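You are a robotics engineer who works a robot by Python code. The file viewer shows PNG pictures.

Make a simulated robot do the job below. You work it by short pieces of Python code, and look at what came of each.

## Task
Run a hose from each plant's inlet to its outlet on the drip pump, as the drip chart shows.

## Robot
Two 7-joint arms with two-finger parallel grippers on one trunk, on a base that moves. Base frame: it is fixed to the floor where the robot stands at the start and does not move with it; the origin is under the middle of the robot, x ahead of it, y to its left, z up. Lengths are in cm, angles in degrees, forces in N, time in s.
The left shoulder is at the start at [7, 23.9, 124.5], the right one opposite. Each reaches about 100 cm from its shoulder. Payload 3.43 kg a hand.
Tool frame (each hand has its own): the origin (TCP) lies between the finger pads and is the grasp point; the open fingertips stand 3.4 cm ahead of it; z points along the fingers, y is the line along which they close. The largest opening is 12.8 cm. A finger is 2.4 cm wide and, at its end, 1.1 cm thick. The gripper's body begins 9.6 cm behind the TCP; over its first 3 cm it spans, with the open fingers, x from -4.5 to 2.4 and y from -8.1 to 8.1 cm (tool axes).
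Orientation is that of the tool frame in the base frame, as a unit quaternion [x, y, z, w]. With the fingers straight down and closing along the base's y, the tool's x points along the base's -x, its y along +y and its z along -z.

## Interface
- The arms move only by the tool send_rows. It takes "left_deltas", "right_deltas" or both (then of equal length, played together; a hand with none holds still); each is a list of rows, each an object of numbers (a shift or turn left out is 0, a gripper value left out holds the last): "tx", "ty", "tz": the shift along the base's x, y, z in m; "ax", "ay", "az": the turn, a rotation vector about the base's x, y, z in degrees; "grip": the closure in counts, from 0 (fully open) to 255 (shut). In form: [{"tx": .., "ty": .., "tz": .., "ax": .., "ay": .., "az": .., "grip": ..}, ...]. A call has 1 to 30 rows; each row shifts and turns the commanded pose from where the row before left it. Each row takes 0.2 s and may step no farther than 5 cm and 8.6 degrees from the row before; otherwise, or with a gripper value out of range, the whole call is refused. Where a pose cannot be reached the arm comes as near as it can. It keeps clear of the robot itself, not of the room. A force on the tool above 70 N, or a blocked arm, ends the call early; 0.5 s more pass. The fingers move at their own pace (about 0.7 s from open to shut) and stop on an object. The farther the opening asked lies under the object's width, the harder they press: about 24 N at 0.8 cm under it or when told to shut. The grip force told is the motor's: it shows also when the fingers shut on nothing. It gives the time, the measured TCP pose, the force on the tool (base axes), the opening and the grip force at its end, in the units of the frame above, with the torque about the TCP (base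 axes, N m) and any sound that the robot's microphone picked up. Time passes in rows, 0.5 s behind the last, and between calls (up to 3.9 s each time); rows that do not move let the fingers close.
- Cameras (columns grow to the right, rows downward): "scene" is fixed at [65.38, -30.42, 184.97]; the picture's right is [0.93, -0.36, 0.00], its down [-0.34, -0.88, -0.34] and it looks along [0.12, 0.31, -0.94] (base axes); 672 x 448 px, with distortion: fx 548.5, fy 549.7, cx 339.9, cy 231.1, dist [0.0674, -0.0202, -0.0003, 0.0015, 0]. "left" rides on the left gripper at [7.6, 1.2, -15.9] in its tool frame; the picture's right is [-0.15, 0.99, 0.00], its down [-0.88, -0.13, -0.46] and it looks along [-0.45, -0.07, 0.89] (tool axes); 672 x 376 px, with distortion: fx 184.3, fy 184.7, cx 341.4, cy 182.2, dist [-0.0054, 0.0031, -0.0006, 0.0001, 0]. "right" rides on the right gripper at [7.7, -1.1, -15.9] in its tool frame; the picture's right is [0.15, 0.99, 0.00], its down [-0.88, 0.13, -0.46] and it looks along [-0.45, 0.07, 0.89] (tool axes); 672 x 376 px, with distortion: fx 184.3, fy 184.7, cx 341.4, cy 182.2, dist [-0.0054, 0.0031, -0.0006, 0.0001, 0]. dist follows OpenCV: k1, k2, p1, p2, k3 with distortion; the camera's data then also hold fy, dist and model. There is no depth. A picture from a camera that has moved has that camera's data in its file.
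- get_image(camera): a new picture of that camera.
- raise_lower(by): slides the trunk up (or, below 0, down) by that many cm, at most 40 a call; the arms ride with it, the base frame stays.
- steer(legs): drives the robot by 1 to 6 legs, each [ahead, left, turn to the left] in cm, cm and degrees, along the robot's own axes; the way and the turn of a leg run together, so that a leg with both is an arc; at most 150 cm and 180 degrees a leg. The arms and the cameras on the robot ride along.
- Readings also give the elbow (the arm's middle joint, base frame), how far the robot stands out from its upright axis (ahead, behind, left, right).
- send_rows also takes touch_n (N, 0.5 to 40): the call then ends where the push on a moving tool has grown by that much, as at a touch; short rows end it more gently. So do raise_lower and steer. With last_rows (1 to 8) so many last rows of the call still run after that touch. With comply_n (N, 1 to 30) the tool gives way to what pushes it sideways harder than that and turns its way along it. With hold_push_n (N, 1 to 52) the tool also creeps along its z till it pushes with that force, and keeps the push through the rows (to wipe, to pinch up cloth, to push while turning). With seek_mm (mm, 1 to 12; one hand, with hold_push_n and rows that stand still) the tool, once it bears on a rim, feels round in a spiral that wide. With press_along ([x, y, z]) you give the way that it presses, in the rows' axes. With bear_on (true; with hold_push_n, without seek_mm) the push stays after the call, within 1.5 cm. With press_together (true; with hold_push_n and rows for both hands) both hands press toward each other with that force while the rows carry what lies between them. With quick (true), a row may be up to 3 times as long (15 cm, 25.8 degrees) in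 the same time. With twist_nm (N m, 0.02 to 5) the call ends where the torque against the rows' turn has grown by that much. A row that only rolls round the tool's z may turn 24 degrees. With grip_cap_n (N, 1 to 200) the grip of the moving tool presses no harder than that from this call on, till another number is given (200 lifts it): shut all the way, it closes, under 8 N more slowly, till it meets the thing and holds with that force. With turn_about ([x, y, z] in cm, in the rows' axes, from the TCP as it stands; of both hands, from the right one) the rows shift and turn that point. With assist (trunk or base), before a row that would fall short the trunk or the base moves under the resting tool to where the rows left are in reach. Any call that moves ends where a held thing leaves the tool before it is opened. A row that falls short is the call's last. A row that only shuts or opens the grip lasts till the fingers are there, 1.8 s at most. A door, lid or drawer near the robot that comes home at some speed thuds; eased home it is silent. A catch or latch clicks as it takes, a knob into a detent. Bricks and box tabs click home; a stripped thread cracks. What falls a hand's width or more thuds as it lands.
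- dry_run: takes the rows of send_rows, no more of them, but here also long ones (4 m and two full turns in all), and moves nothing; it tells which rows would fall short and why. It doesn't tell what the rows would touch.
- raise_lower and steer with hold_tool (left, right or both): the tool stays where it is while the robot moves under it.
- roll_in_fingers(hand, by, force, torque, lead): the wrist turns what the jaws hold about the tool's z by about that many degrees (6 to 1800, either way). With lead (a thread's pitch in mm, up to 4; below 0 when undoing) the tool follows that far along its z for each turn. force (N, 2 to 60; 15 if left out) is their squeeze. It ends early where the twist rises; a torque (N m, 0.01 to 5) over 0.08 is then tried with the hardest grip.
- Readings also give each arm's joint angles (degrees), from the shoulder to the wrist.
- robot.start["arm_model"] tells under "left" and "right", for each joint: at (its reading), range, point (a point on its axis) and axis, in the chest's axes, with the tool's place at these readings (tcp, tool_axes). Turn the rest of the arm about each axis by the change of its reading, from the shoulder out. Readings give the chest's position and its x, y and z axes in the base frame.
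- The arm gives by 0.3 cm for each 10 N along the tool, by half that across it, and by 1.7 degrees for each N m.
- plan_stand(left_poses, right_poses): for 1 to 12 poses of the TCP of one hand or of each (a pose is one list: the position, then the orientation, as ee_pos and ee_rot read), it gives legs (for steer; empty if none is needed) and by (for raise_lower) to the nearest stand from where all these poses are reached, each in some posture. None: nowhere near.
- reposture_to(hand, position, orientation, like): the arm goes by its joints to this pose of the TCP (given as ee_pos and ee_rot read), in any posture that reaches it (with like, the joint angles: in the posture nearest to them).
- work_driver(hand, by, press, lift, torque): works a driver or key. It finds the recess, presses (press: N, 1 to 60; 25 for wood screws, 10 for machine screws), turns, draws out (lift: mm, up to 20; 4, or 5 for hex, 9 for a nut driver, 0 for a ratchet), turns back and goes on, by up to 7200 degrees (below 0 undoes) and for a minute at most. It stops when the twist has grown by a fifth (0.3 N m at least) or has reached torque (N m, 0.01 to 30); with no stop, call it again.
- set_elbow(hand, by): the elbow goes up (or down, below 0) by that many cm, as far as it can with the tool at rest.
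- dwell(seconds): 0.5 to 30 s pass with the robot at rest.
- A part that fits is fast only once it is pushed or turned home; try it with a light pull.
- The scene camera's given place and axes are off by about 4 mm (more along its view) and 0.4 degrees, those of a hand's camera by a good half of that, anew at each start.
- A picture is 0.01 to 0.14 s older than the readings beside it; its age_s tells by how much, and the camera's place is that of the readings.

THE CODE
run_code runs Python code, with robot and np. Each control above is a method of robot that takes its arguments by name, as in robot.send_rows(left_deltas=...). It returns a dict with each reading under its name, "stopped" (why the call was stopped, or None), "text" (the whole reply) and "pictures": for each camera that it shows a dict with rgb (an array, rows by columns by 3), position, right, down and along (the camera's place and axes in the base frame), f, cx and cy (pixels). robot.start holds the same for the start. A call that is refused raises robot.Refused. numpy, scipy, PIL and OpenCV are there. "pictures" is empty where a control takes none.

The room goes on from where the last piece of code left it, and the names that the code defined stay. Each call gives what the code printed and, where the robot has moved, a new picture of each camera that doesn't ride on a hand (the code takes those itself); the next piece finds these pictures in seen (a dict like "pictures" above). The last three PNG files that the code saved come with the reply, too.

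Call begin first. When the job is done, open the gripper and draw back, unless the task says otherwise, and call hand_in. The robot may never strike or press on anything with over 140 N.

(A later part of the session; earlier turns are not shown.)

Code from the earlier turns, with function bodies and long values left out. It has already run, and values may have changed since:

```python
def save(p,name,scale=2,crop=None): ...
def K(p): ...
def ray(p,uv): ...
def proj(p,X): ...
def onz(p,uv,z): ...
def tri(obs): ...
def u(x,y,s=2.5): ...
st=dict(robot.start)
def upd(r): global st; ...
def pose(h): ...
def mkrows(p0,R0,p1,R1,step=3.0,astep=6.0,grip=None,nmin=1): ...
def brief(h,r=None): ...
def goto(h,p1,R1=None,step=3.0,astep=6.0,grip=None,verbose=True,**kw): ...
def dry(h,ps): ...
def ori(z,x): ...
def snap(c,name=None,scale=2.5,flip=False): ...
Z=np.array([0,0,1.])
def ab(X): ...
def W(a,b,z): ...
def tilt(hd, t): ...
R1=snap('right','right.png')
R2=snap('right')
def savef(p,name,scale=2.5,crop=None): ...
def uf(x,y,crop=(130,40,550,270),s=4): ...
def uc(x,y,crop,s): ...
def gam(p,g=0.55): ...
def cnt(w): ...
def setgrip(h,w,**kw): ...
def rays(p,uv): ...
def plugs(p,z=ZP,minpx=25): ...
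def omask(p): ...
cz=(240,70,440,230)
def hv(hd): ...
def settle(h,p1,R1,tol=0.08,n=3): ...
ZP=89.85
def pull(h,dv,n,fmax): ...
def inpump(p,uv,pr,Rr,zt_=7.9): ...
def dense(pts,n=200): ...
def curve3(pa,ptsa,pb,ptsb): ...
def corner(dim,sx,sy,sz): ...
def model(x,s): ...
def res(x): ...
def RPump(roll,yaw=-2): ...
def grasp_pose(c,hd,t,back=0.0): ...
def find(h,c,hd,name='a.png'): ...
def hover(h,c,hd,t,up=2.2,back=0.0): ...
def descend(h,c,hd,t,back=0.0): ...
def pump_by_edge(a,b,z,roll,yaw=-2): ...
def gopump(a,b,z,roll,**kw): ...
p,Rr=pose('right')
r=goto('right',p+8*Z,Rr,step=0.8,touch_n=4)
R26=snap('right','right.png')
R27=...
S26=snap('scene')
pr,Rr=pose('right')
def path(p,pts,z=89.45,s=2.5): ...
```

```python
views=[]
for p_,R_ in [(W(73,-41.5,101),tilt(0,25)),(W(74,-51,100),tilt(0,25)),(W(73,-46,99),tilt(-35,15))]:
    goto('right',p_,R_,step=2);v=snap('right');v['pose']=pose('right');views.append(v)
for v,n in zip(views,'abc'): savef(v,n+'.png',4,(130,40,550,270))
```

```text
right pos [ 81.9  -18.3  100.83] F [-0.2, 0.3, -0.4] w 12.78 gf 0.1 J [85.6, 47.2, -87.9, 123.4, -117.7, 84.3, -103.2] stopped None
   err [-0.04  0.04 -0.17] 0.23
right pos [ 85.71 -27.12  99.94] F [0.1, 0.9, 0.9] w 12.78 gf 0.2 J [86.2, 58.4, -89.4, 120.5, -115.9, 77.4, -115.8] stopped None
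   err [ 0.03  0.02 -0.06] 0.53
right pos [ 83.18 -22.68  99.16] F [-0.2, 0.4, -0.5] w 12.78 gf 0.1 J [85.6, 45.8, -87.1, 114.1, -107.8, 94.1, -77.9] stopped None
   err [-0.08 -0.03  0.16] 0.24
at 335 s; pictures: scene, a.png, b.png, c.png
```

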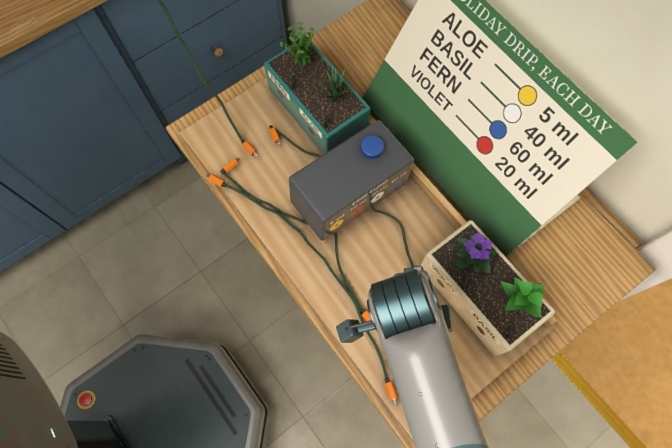

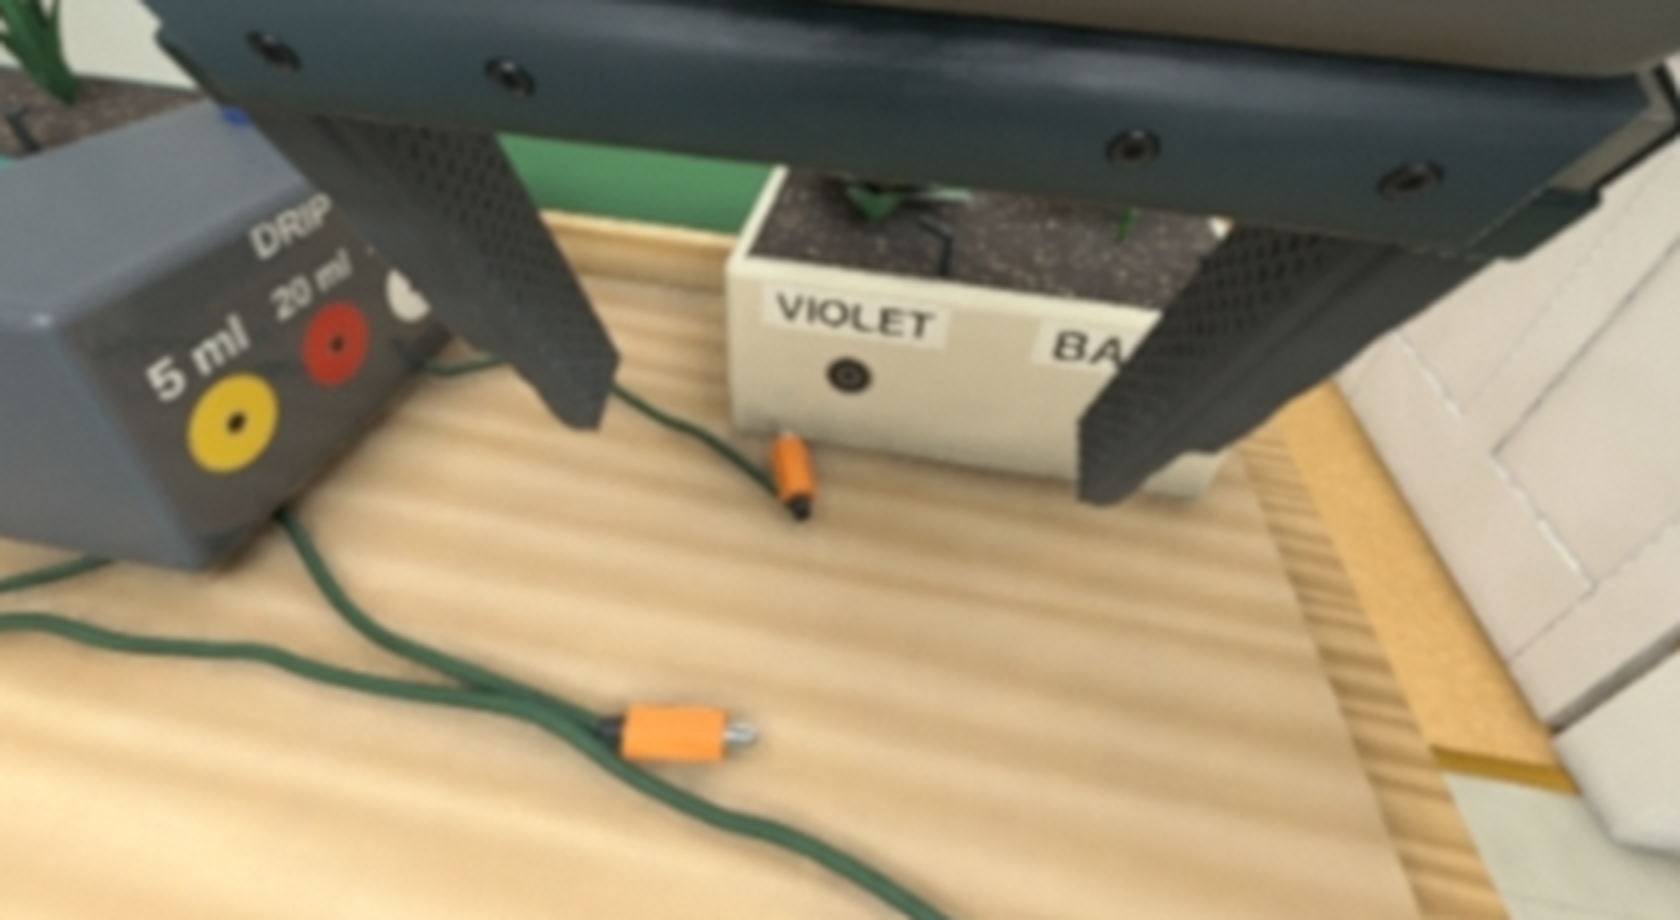

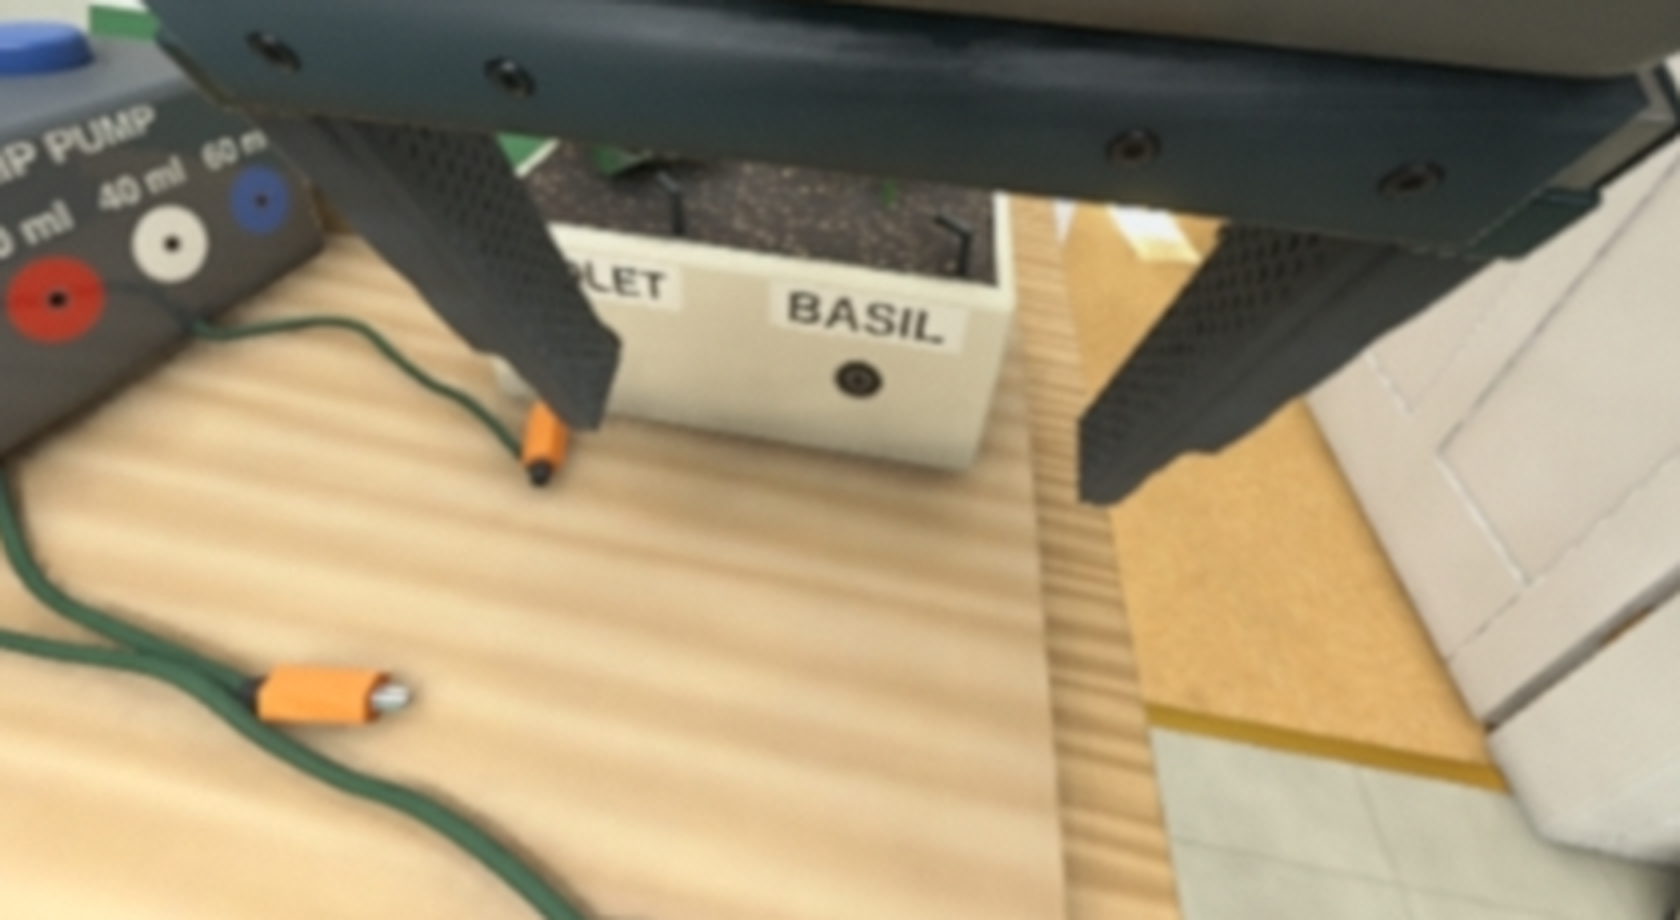

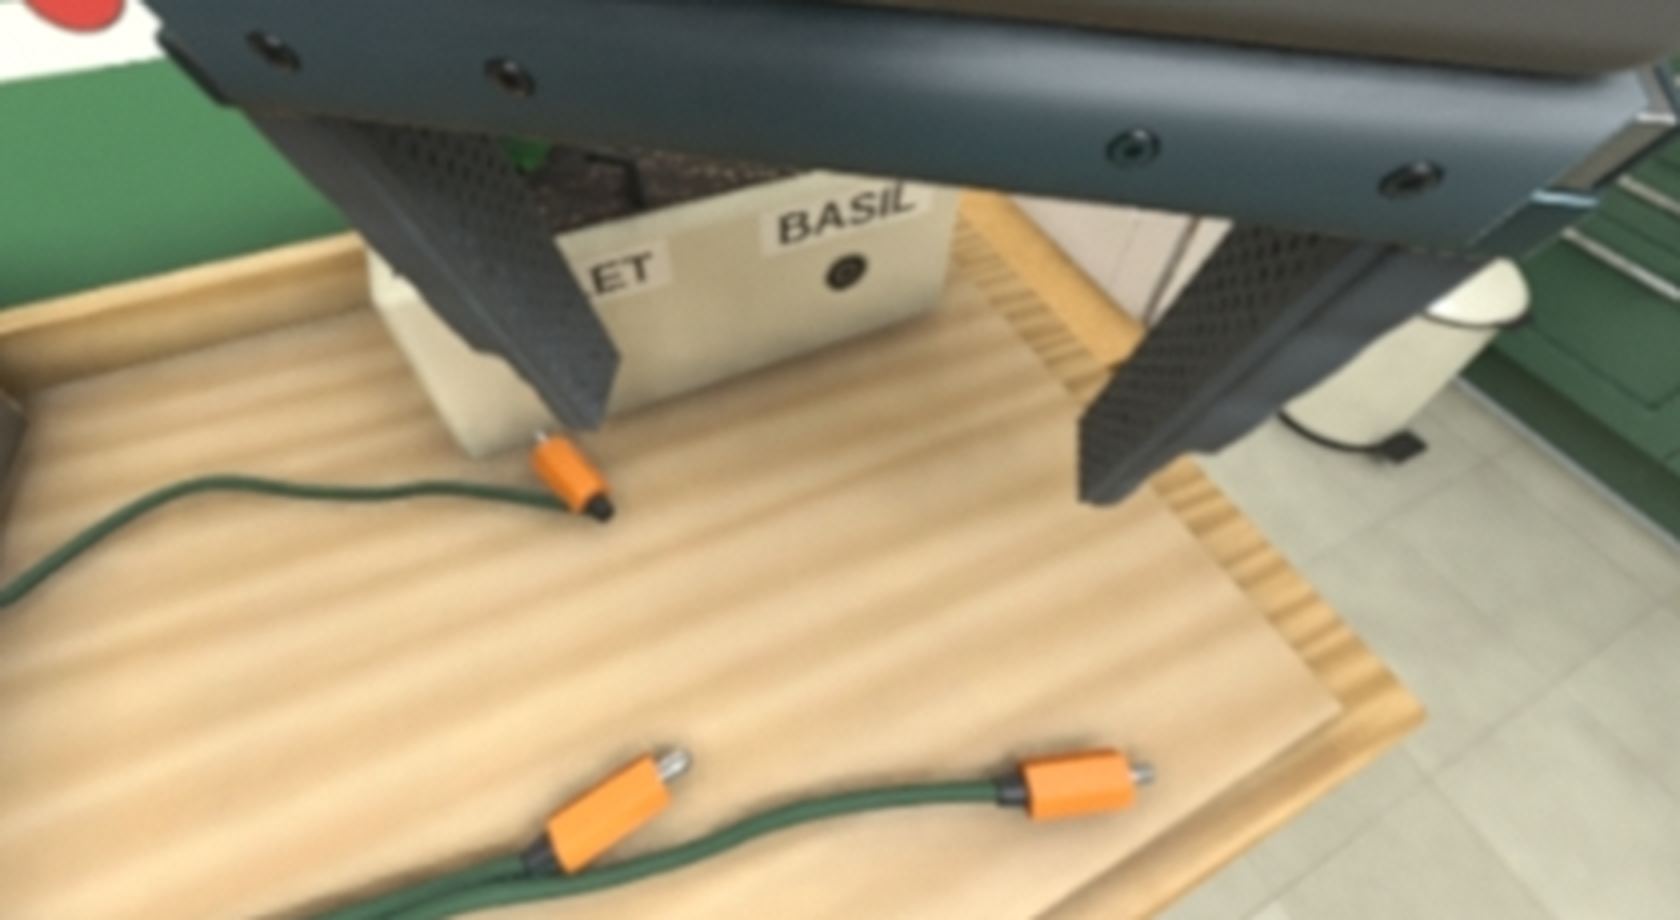

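```python
def blob(p,uv0,r=9,kind='dark'):
    im=np.asarray(p['rgb']).astype(float);x0,y0=int(round(uv0[0])),int(round(uv0[1]))
    w=im[y0-r:y0+r+1,x0-r:x0+r+1];g=w.mean(2);yy,xx=np.mgrid[-r:r+1,-r:r+1]
    ring=(np.hypot(xx,yy)>r-1.5)&(np.hypot(xx,yy)<=r+.5);bg=np.median(g[ring]);lo=g[np.hypot(xx,yy)<r*0.6].min()
    wt=np.clip((bg-g)/(bg-lo)-0.25,0,0.35)*(np.hypot(xx,yy)<=r)
    return (x0+(wt*xx).sum()/wt.sum(),y0+(wt*yy).sum()/wt.sum())
F={'violet':[],'basil':[],'yellow':[],'red':[],'white':[],'blue':[]}
def add(n,p,uv0,r):
    uv=blob(p,uv0,r);F[n].append((p,uv));print(n,np.array(uv0),np.array(uv))
add('violet',views[0],uf(850,375),8);add('basil',views[1],uf(858,379),8);add('basil',views[2],uf(846,272),8)
add('violet',R27,u(774,440),6);add('violet',R2,uf(1398,595),12);add('violet',R1,u(784,480),5);add('basil',R1,u(692,467),5)
for n in ['violet','basil']:
    X,e=tri(F[n]);print(n,ab(X),e)
setgrip('right',2.3)
hover('right',(79.4,-39.6),18,8,up=2.5,back=2.3)
c,hd=find('right',(79.4,-39.6),18)
```

```text
violet [336.88 175.62] [337.18 175.49]
basil [334.88 174.62] [334.88 174.56]
basil [337.88 201.38] [337.99 201.41]
violet [309.3 175.7] [309.44 175.6 ]
violet [199.88 120.62] [199.8  120.43]
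violet [313.3 191.7] [313.09 191.65]
basil [276.5 186.5] [276.55 186.6 ]
violet [ 81.62 -41.52  93.3 ] [0.12, 0.07, 0.19, 0.02]
basil [ 81.36 -51.37  93.39] [0.07, 0.13, 0.19]
right pos [ 83.22 -22.63  99.11] F [-0.4, -0.1, 0.4] w 2.37 gf 0.1 J [85.6, 45.6, -87.2, 113.8, -107.8, 94.3, -77.7] stopped None
settled [ 76.86 -40.42  95.23] err [ 0.03  0.03 -0.03] 0.18
plug [ 68.73 -38.02] ang 96.5 L 2.83 W 1.41 n 424 [398.54  98.48]
plug [ 79.51 -39.55] ang 20.1 L 3.14 W 1.62 n 266 [338.35 173.02]
plug [62.68  0.29] ang 82.8 L 2.67 W 0.83 n 89 [665.93 193.94]
plug [66.37  1.81] ang 82.8 L 3.38 W 2.89 n 375 [634.91 215.25]
plug [ 80.7  -16.58] ang 84.7 L 3.96 W 2.50 n 236 [461.97 233.55]
plug [71.48  2.96] ang 89.7 L 4.36 W 1.25 n 136 [596.59 237.79]
-> [ 79.51 -39.55] 20.1
at 341 s; pictures: scene, a.png
```

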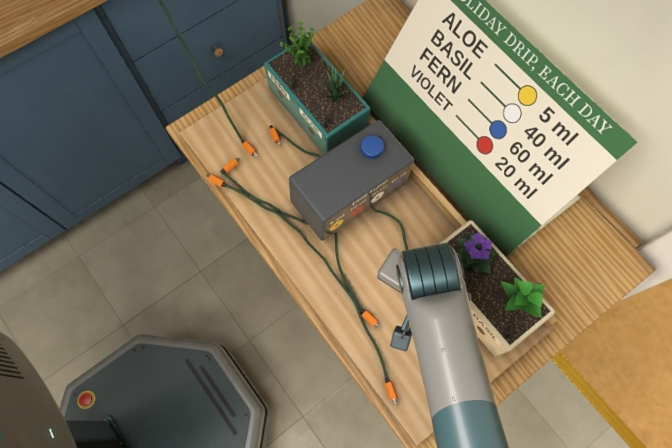

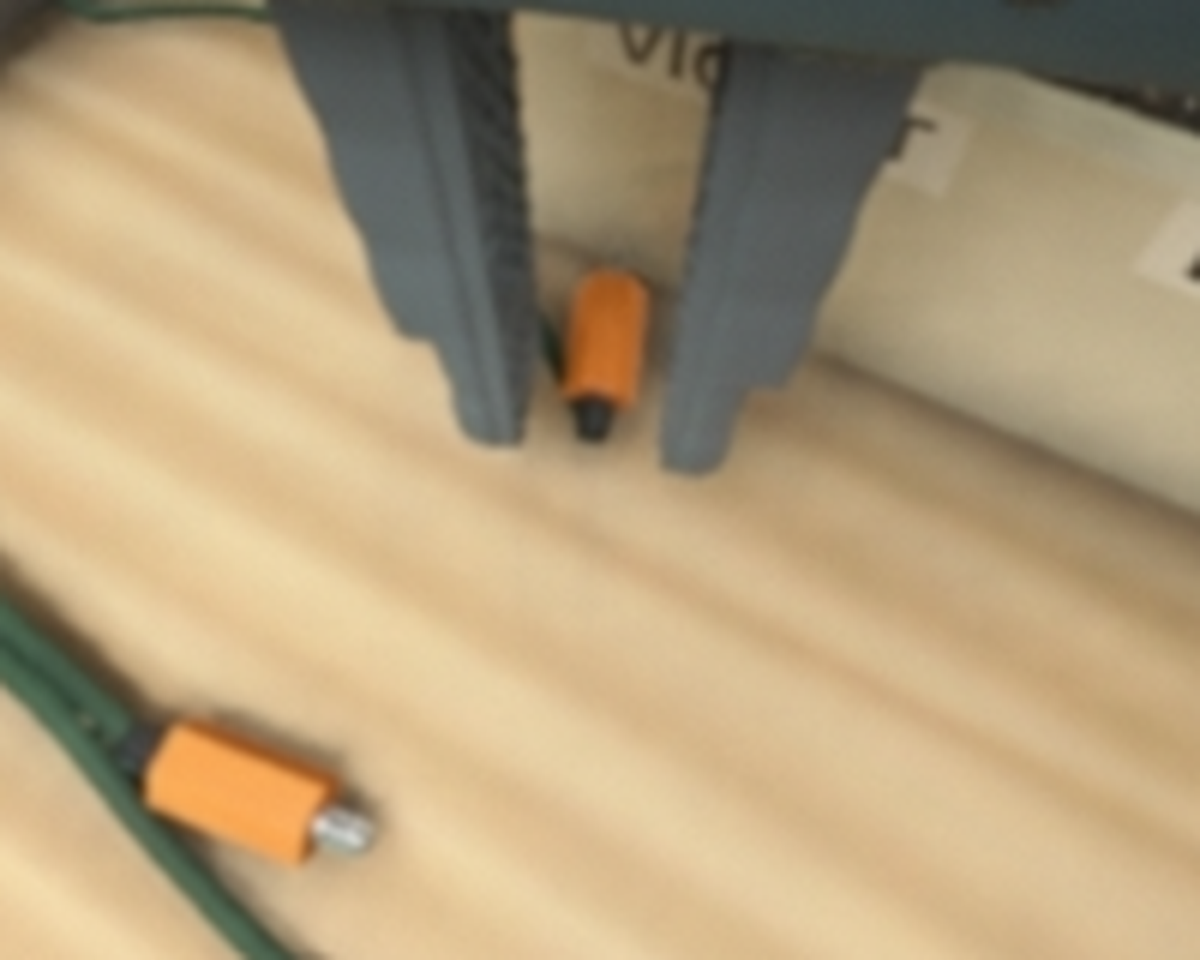

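```python
ok=descend('right',c,hd,8,back=2.05)
v=snap('right');savef(v,'a.png',6,cz)
if ok and st['right_width']>0.6:
    p,Rr=pose('right')
    goto('right',p+W(-1.5,0.5,1.5),Rr,step=0.6)
    goto('right',W(76.5,-37.5,94.3),tilt(-40,8),step=1,astep=5)
    goto('right',W(76.0,-37.0,94.0),tilt(-100,8),step=1,astep=5)
    v=snap('right');savef(v,'b.png',4,(130,40,550,270))
```

```text
settled [ 77.19 -40.63  94.43] err [ 0.07 -0.23 -0.03] 0.53
touch dz -0.01 lateral [-0.15  0.15] stopped
right pos [ 85.52 -15.91  92.77] F [-0.1, -0.4, -0.3] w 1.39 gf 23.8 J [81.2, 39.7, -89.6, 100.3, -103.1, 79.8, -139.1] stopped None
right pos [ 83.89 -15.8   94.29] F [0.4, 0.5, 0.2] w 1.39 gf 24.1 J [82.2, 40.4, -89.1, 103.9, -102.5, 81.4, -136.4] stopped None
   err [-0.05  0.07  0.02] 0.0
right pos [ 84.2  -13.56  94.25] F [0.1, 1.2, 0.2] w 1.39 gf 24.0 J [80.8, 33.1, -86.7, 99.6, -106.1, 92.0, -73.8] stopped None
   err [ 0.08 -0.07 -0.05] 0.46
right pos [ 83.5  -12.9   94.12] F [0.6, 8.0, -0.5] w 1.39 gf 23.9 J [77.9, 29.4, -81.9, 93.7, -102.7, 99.6, -17.8] stopped None
   err [0.   0.26 0.12] 0.91
at 355 s; pictures: scene, a.png, b.png
```

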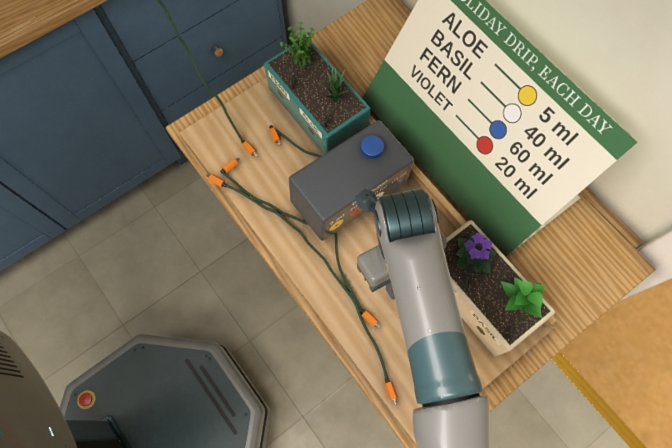

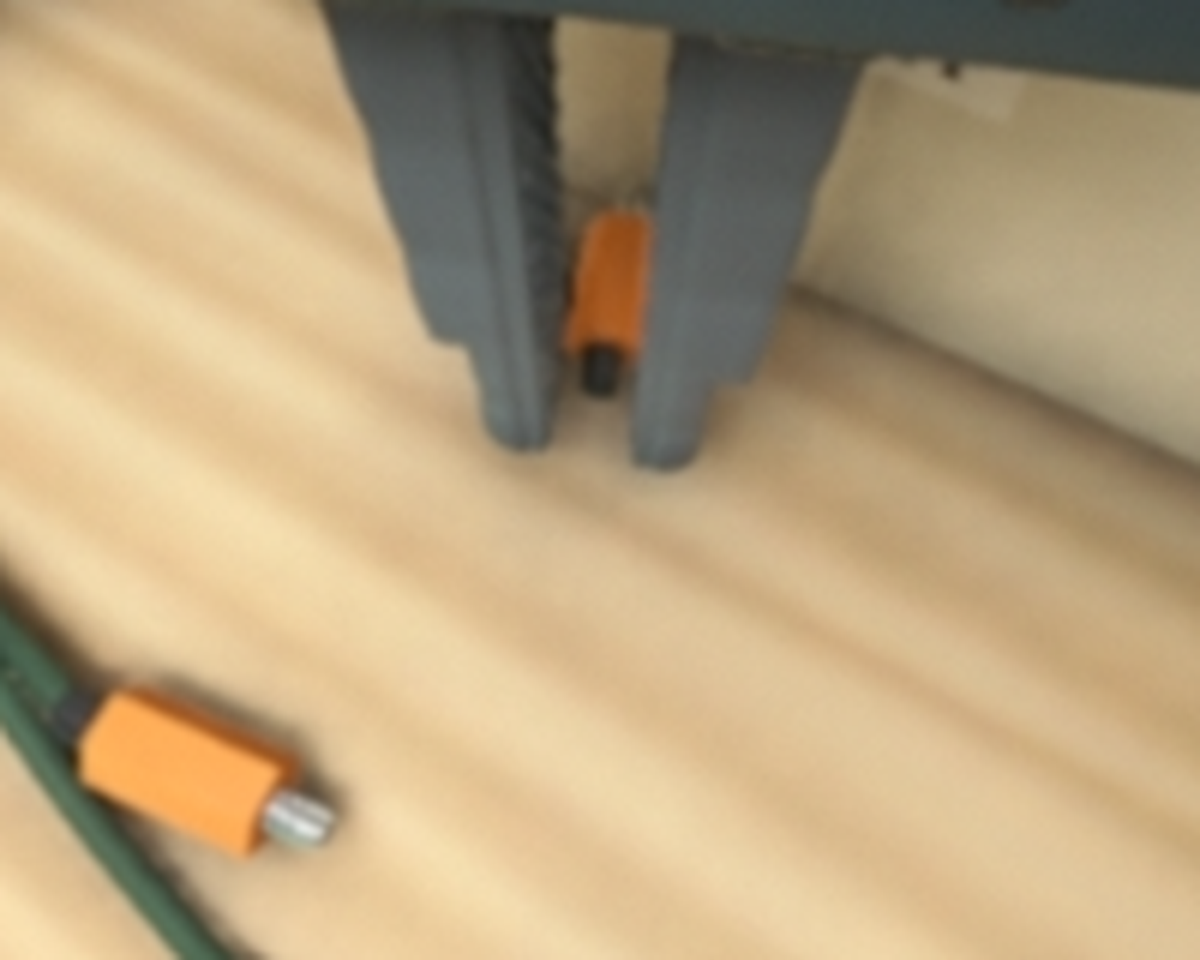

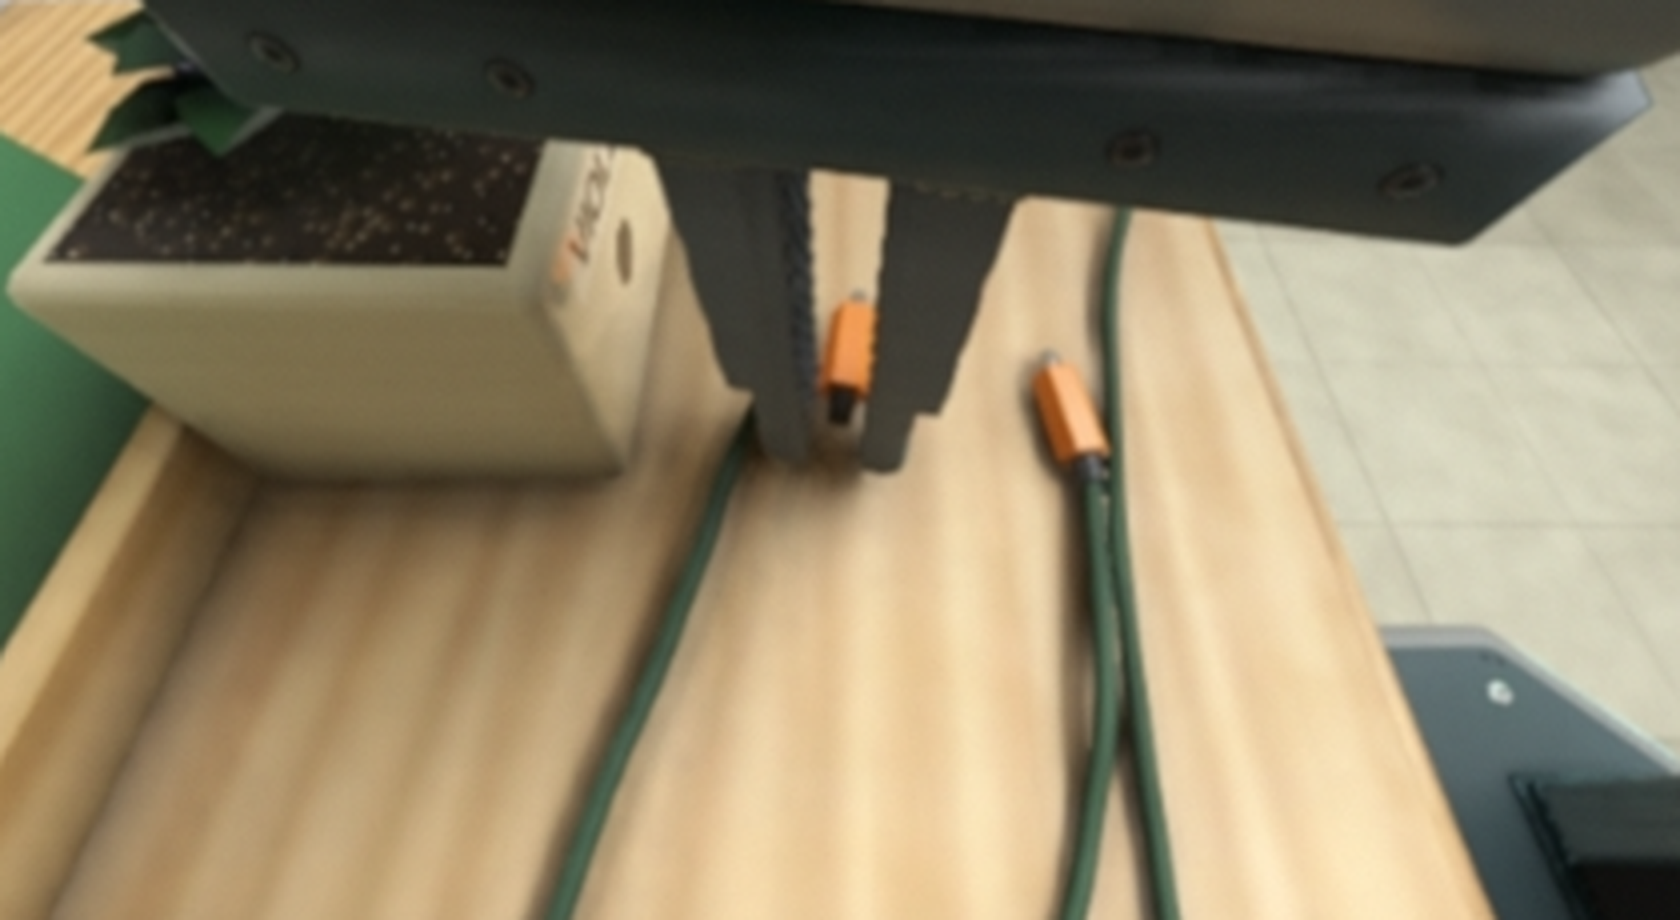

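```python
goto('right',W(76.0,-34.5,93.6),tilt(-100,8),step=0.6)
r=goto('right',W(76.0,-34.5,92.9),tilt(-100,8),step=0.2,touch_n=3)
setgrip('right',2.6)
goto('right',W(76.0,-35.5,96.5),tilt(-100,8),step=0.8)
c,hd=find('right',(75.7,-37),-100)
```

```text
right pos [ 82.87 -11.1   93.52] F [-0.7, 0.2, 0.4] w 1.39 gf 23.7 J [77.7, 26.6, -82.6, 92.4, -103.5, 100.1, -15.3] stopped None
   err [ 0.1  -0.33 -0.08] 0.69
right pos [ 82.62 -10.62  92.9 ] F [0.8, -0.1, -0.6] w 1.39 gf 23.8 J [77.3, 26.1, -82.8, 92.1, -103.9, 99.8, -15.1] stopped None
   err [-0.15  0.15  0.  ] 0.69
right pos [ 82.59 -10.62  92.9 ] F [-0.4, 1.1, 0.5] w 2.56 gf 0.0 J [77.2, 26.2, -82.7, 92.1, -103.6, 99.6, -15.3] stopped None
right pos [ 83.1  -11.89  96.62] F [0.3, 0.3, 0.8] w 2.56 gf 0.0 J [79.9, 27.7, -81.3, 93.3, -101.1, 102.1, -16.3] stopped None
   err [ 0.04 -0.16  0.12] 0.09
plug [ 69.17 -37.78] ang 94.3 L 2.95 W 0.77 n 114 [292.38 162.81]
plug [ 74.43 -39.86] ang 44.2 L 2.81 W 1.36 n 169 [332.82 175.73]
-> [ 74.43 -39.86] -135.8
at 361 s; pictures: scene, a.png
```

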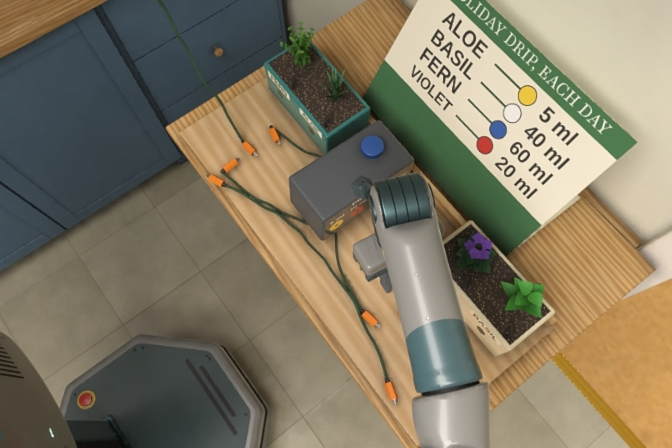

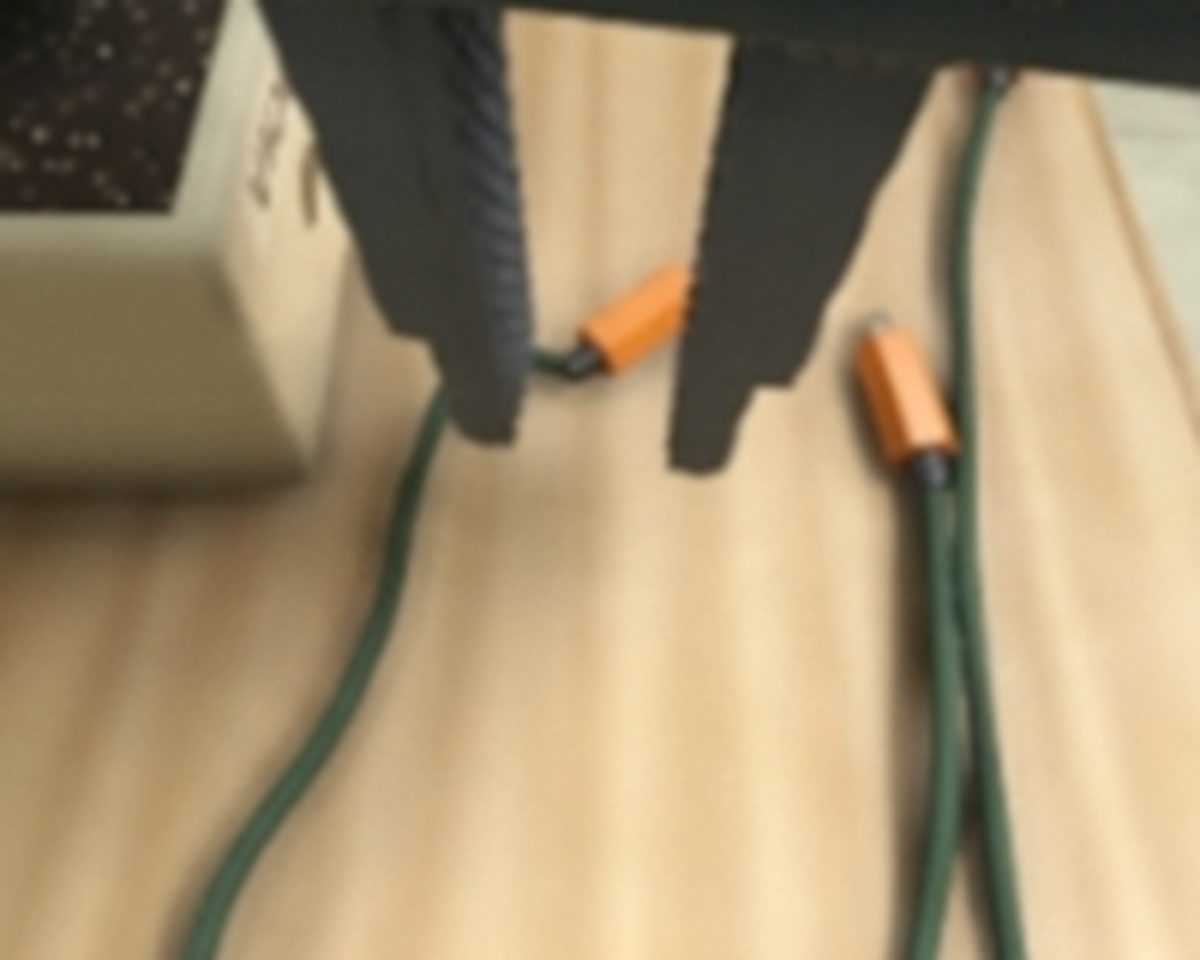

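```python
goto('right',pose('right')[0]+W(-1,-2,0),tilt(-120,8),step=1)
hover('right',c,hd,8,up=2.2,back=0.25)
c,hd=find('right',c,hd)
ok=descend('right',c,hd,8,back=0.25)
G={}
G['right']=dict(z0=pose('right')[0][2],t=8)
v=snap('right');savef(v,'b.png',8,(290,110,390,210))
p,Rr=pose('right');print('plug centre in tool',Rr.inv().apply(W(*c,ZP)-p))
```

```text
right pos [ 82.76 -14.05  96.65] F [0.0, 0.7, 0.0] w 2.56 gf 0.1 J [82.0, 30.6, -84.0, 94.2, -96.6, 100.3, 2.5] stopped None
   err [0.03 0.04 0.03] 0.43
settled [ 74.79 -39.43  95.17] err [-0.1  -0.06  0.21] 0.36
plug [ 74.88 -39.57] ang 39.4 L 2.68 W 1.61 n 216 [343.87 154.19]
plug [ 69.42 -37.15] ang 94.8 L 2.21 W 0.83 n 106 [296.95 164.61]
-> [ 74.88 -39.57] -140.6
settled [ 75.43 -39.15  94.48] err [0.03 0.01 0.02] 0.15
touch dz -0.02 lateral [0.2  0.15] stopped
right pos [ 83.56 -15.26  92.65] F [-0.3, -0.2, -0.5] w 1.35 gf 24.6 J [78.2, 31.8, -83.4, 90.8, -97.6, 97.7, 18.8] stopped None
plug centre in tool [-0.39  0.07  2.88]
at 370 s; pictures: scene, a.png, b.png
```

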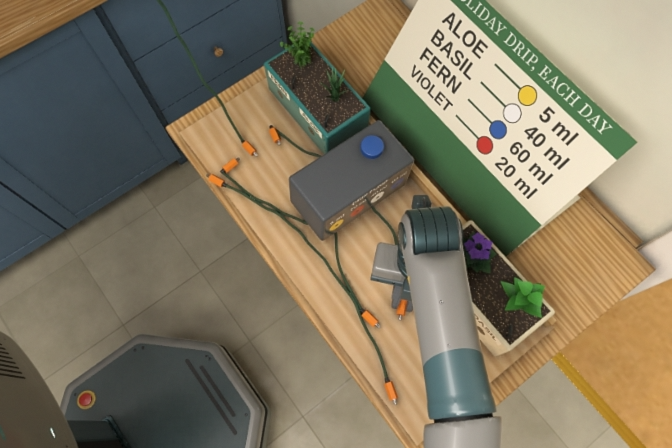

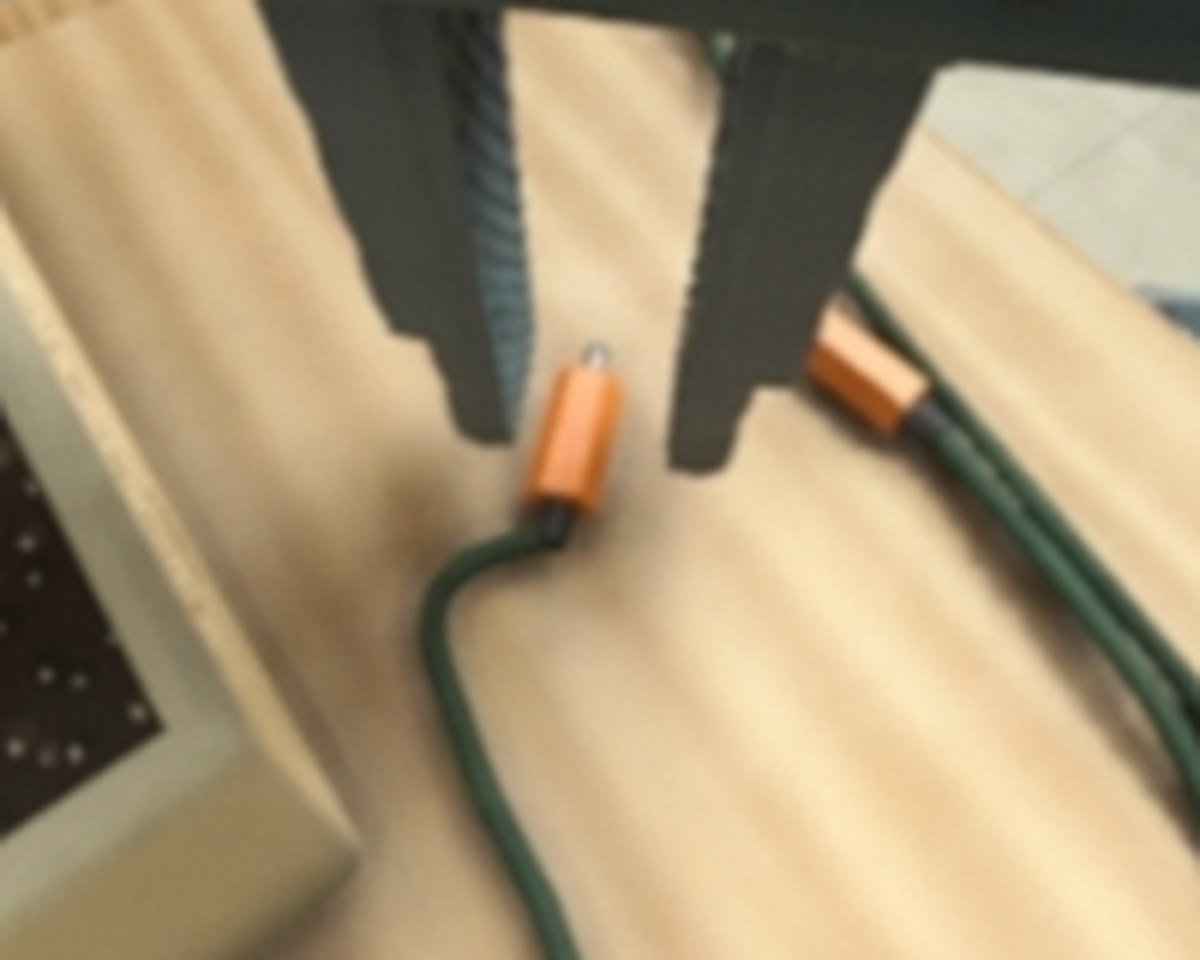

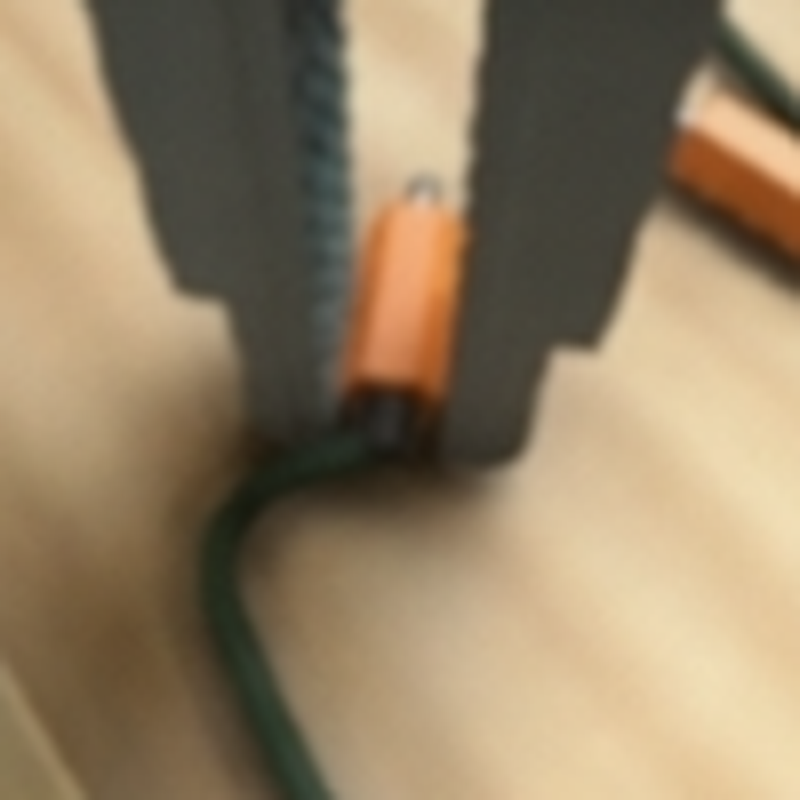

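```python
way=[(W(75.5,-36,97),tilt(-150,8)),(W(75,-33,98),tilt(-210,8)),(W(74.5,-32,98),tilt(-272,8))]
r=dry('right',way)
if 'every row' in r['text']:
    for p_,R_ in way:
        r=goto('right',p_,R_,step=1,astep=5)
        if np.linalg.norm(r['right_force'])>3: break
v=snap('right');savef(v,'a.png',4,(130,40,550,270));v['pose']=pose('right');views.append(v)
```

```text
every row is in reach
right pos [ 82.88 -12.62  97.07] F [-0.8, -0.2, 0.0] w 1.35 gf 23.8 J [81.1, 28.9, -81.3, 90.3, -94.0, 101.3, 30.8] stopped None
   err [ 0.15 -0.27  0.07] 0.32
right pos [81.37 -9.47 98.19] F [0.8, 0.8, 0.2] w 1.35 gf 24.0 J [79.1, 28.9, -76.6, 91.7, -91.5, 98.0, 91.6] stopped None
   err [-0.    0.16  0.19] 0.24
right pos [80.51 -8.96 97.83] F [0.9, -0.4, -0.5] w 1.35 gf 24.0 J [76.1, 31.9, -73.6, 100.1, -97.6, 92.9, 157.7] stopped None
   err [-0.09 -0.14 -0.17] 0.47
at 378 s; pictures: scene, a.png
```

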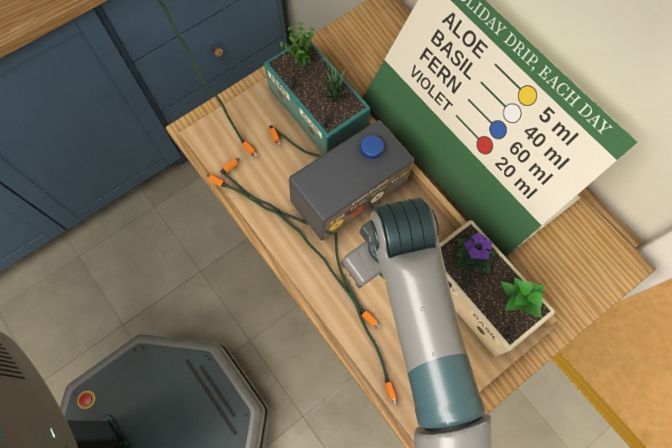

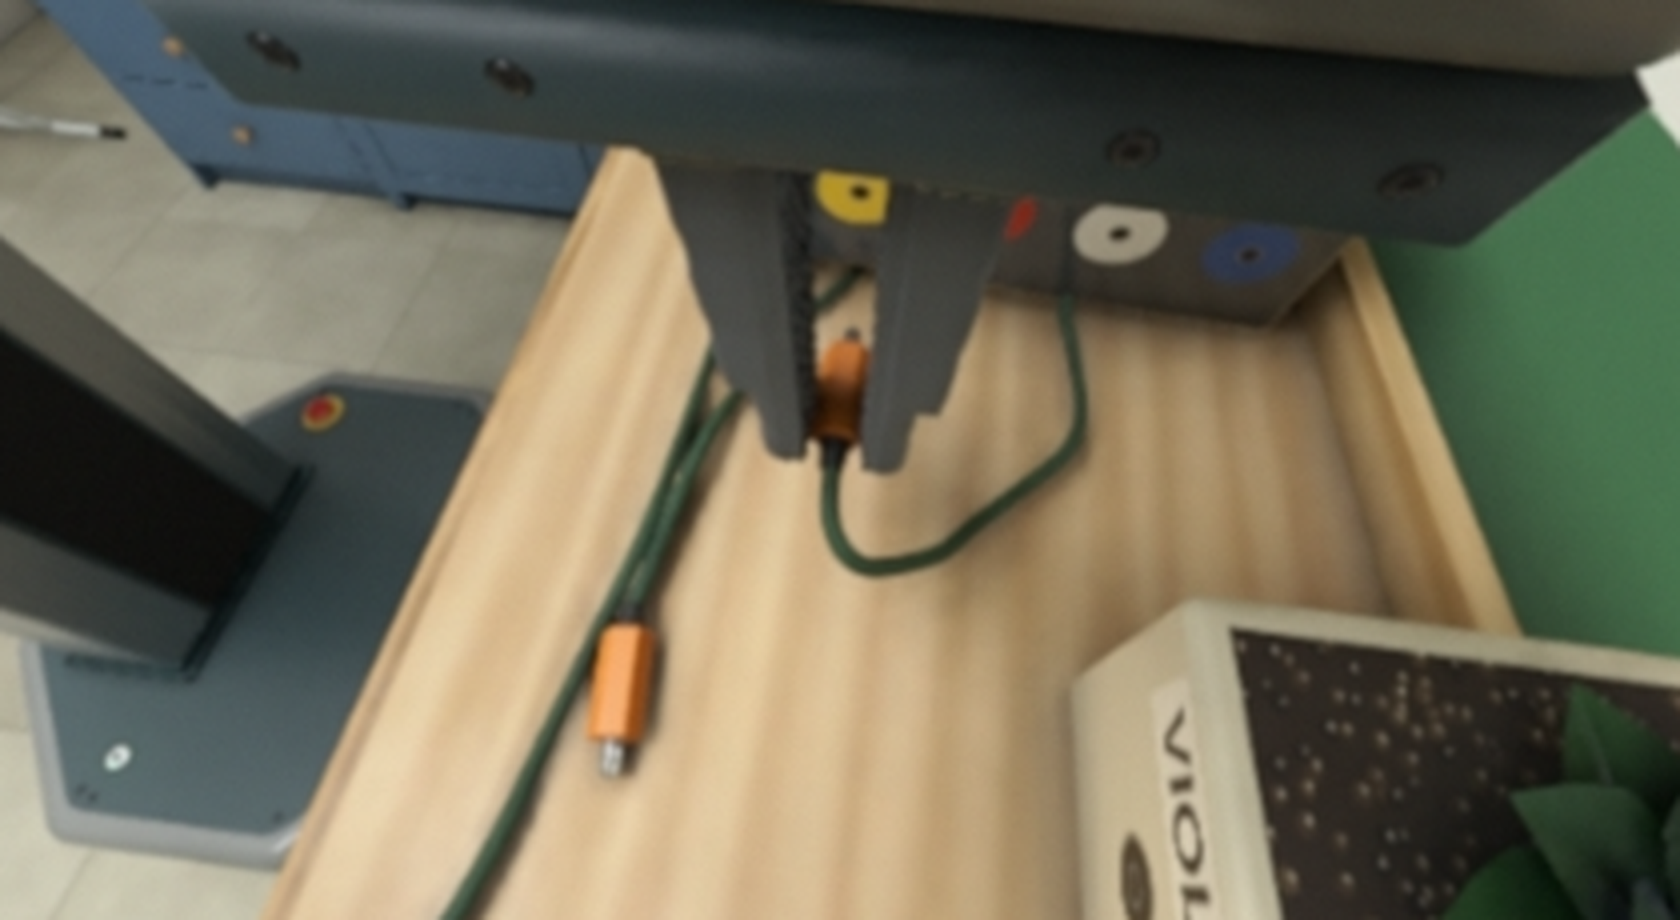

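```python
def blob(p,uv0,r=9):
    im=np.asarray(p['rgb']).astype(float);x0,y0=int(round(uv0[0])),int(round(uv0[1]))
    w=im[y0-r:y0+r+1,x0-r:x0+r+1];g=w.max(2);yy,xx=np.mgrid[-r:r+1,-r:r+1]
    ring=(np.hypot(xx,yy)>r-1.2)&(np.hypot(xx,yy)<=r+.5);bg=np.median(g[ring]);lo=g[np.hypot(xx,yy)<r*0.7].min()
    wt=np.clip((bg-g)/(bg-lo)-0.25,0,0.5)*(np.hypot(xx,yy)<=r)
    return (x0+(wt*xx).sum()/wt.sum(),y0+(wt*yy).sum()/wt.sum())
add('yellow',views[0],uf(236,423),5);add('red',views[0],uf(338,344),4);add('red',views[1],uf(58,299),5);add('white',views[1],uf(172,243),5);add('blue',views[1],uf(261,201),4)
add('yellow',views[3],uf(860,191),4);add('white',views[3],uf(1120,233),5);add('blue',views[3],uf(1249,255),4);add('yellow',R27,u(1032,392),3)
goto('right',W(76.5,-30,98.5),tilt(-272,22),step=1,astep=4)
v=snap('right');savef(v,'a.png',4,(130,40,550,270));v['pose']=pose('right');views.append(v)
goto('right',W(81,-28.5,99),tilt(-272,12),step=1,astep=4)
v=snap('right');savef(v,'b.png',4,(130,40,550,270));v['pose']=pose('right');views.append(v)
for n in F:
    X,e=tri(F[n]);print(n,ab(X),e)
```

```text
yellow [490.38 163.62] [490.35 163.84]
red [464.88 183.38] [465.1  183.47]
red [534.88 194.62] [535.07 194.57]
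white [506.38 208.62] [506.45 208.48]
blue [484.12 219.12] [484.13 219.25]
yellow [334.38 221.62] [334.28 222.01]
white [269.38 211.12] [269.52 211.02]
blue [237.12 205.62] [237.09 205.62]
yellow [412.5 156.5] [411.54 155.97]
right pos [81.91 -6.33 98.71] F [-0.9, -0.3, 1.2] w 1.35 gf 24.1 J [72.0, 33.3, -67.7, 96.4, -93.1, 84.0, 151.0] stopped None
   err [-0.02 -0.01  0.21] 0.26
right pos [85.66 -3.5  99.07] F [-0.4, 0.2, -0.2] w 1.35 gf 24.5 J [77.9, 24.6, -72.4, 84.3, -96.5, 90.8, 149.0] stopped None
   err [-0.13  0.07  0.07] 0.3
violet [ 81.62 -41.52  93.3 ] [0.12, 0.07, 0.19, 0.02]
basil [ 81.36 -51.37  93.39] [0.07, 0.13, 0.19]
yellow [ 74.11 -22.11  94.24] [0.11, 0.28, 0.25]
red [ 78.04 -22.87  94.6 ] [0.04, 0.04]
white [ 83.79 -21.74  93.44] [0.2, 0.2]
blue [ 88.54 -21.91  93.17] [0.22, 0.22]
at 381 s; pictures: scene, a.png, b.png
```

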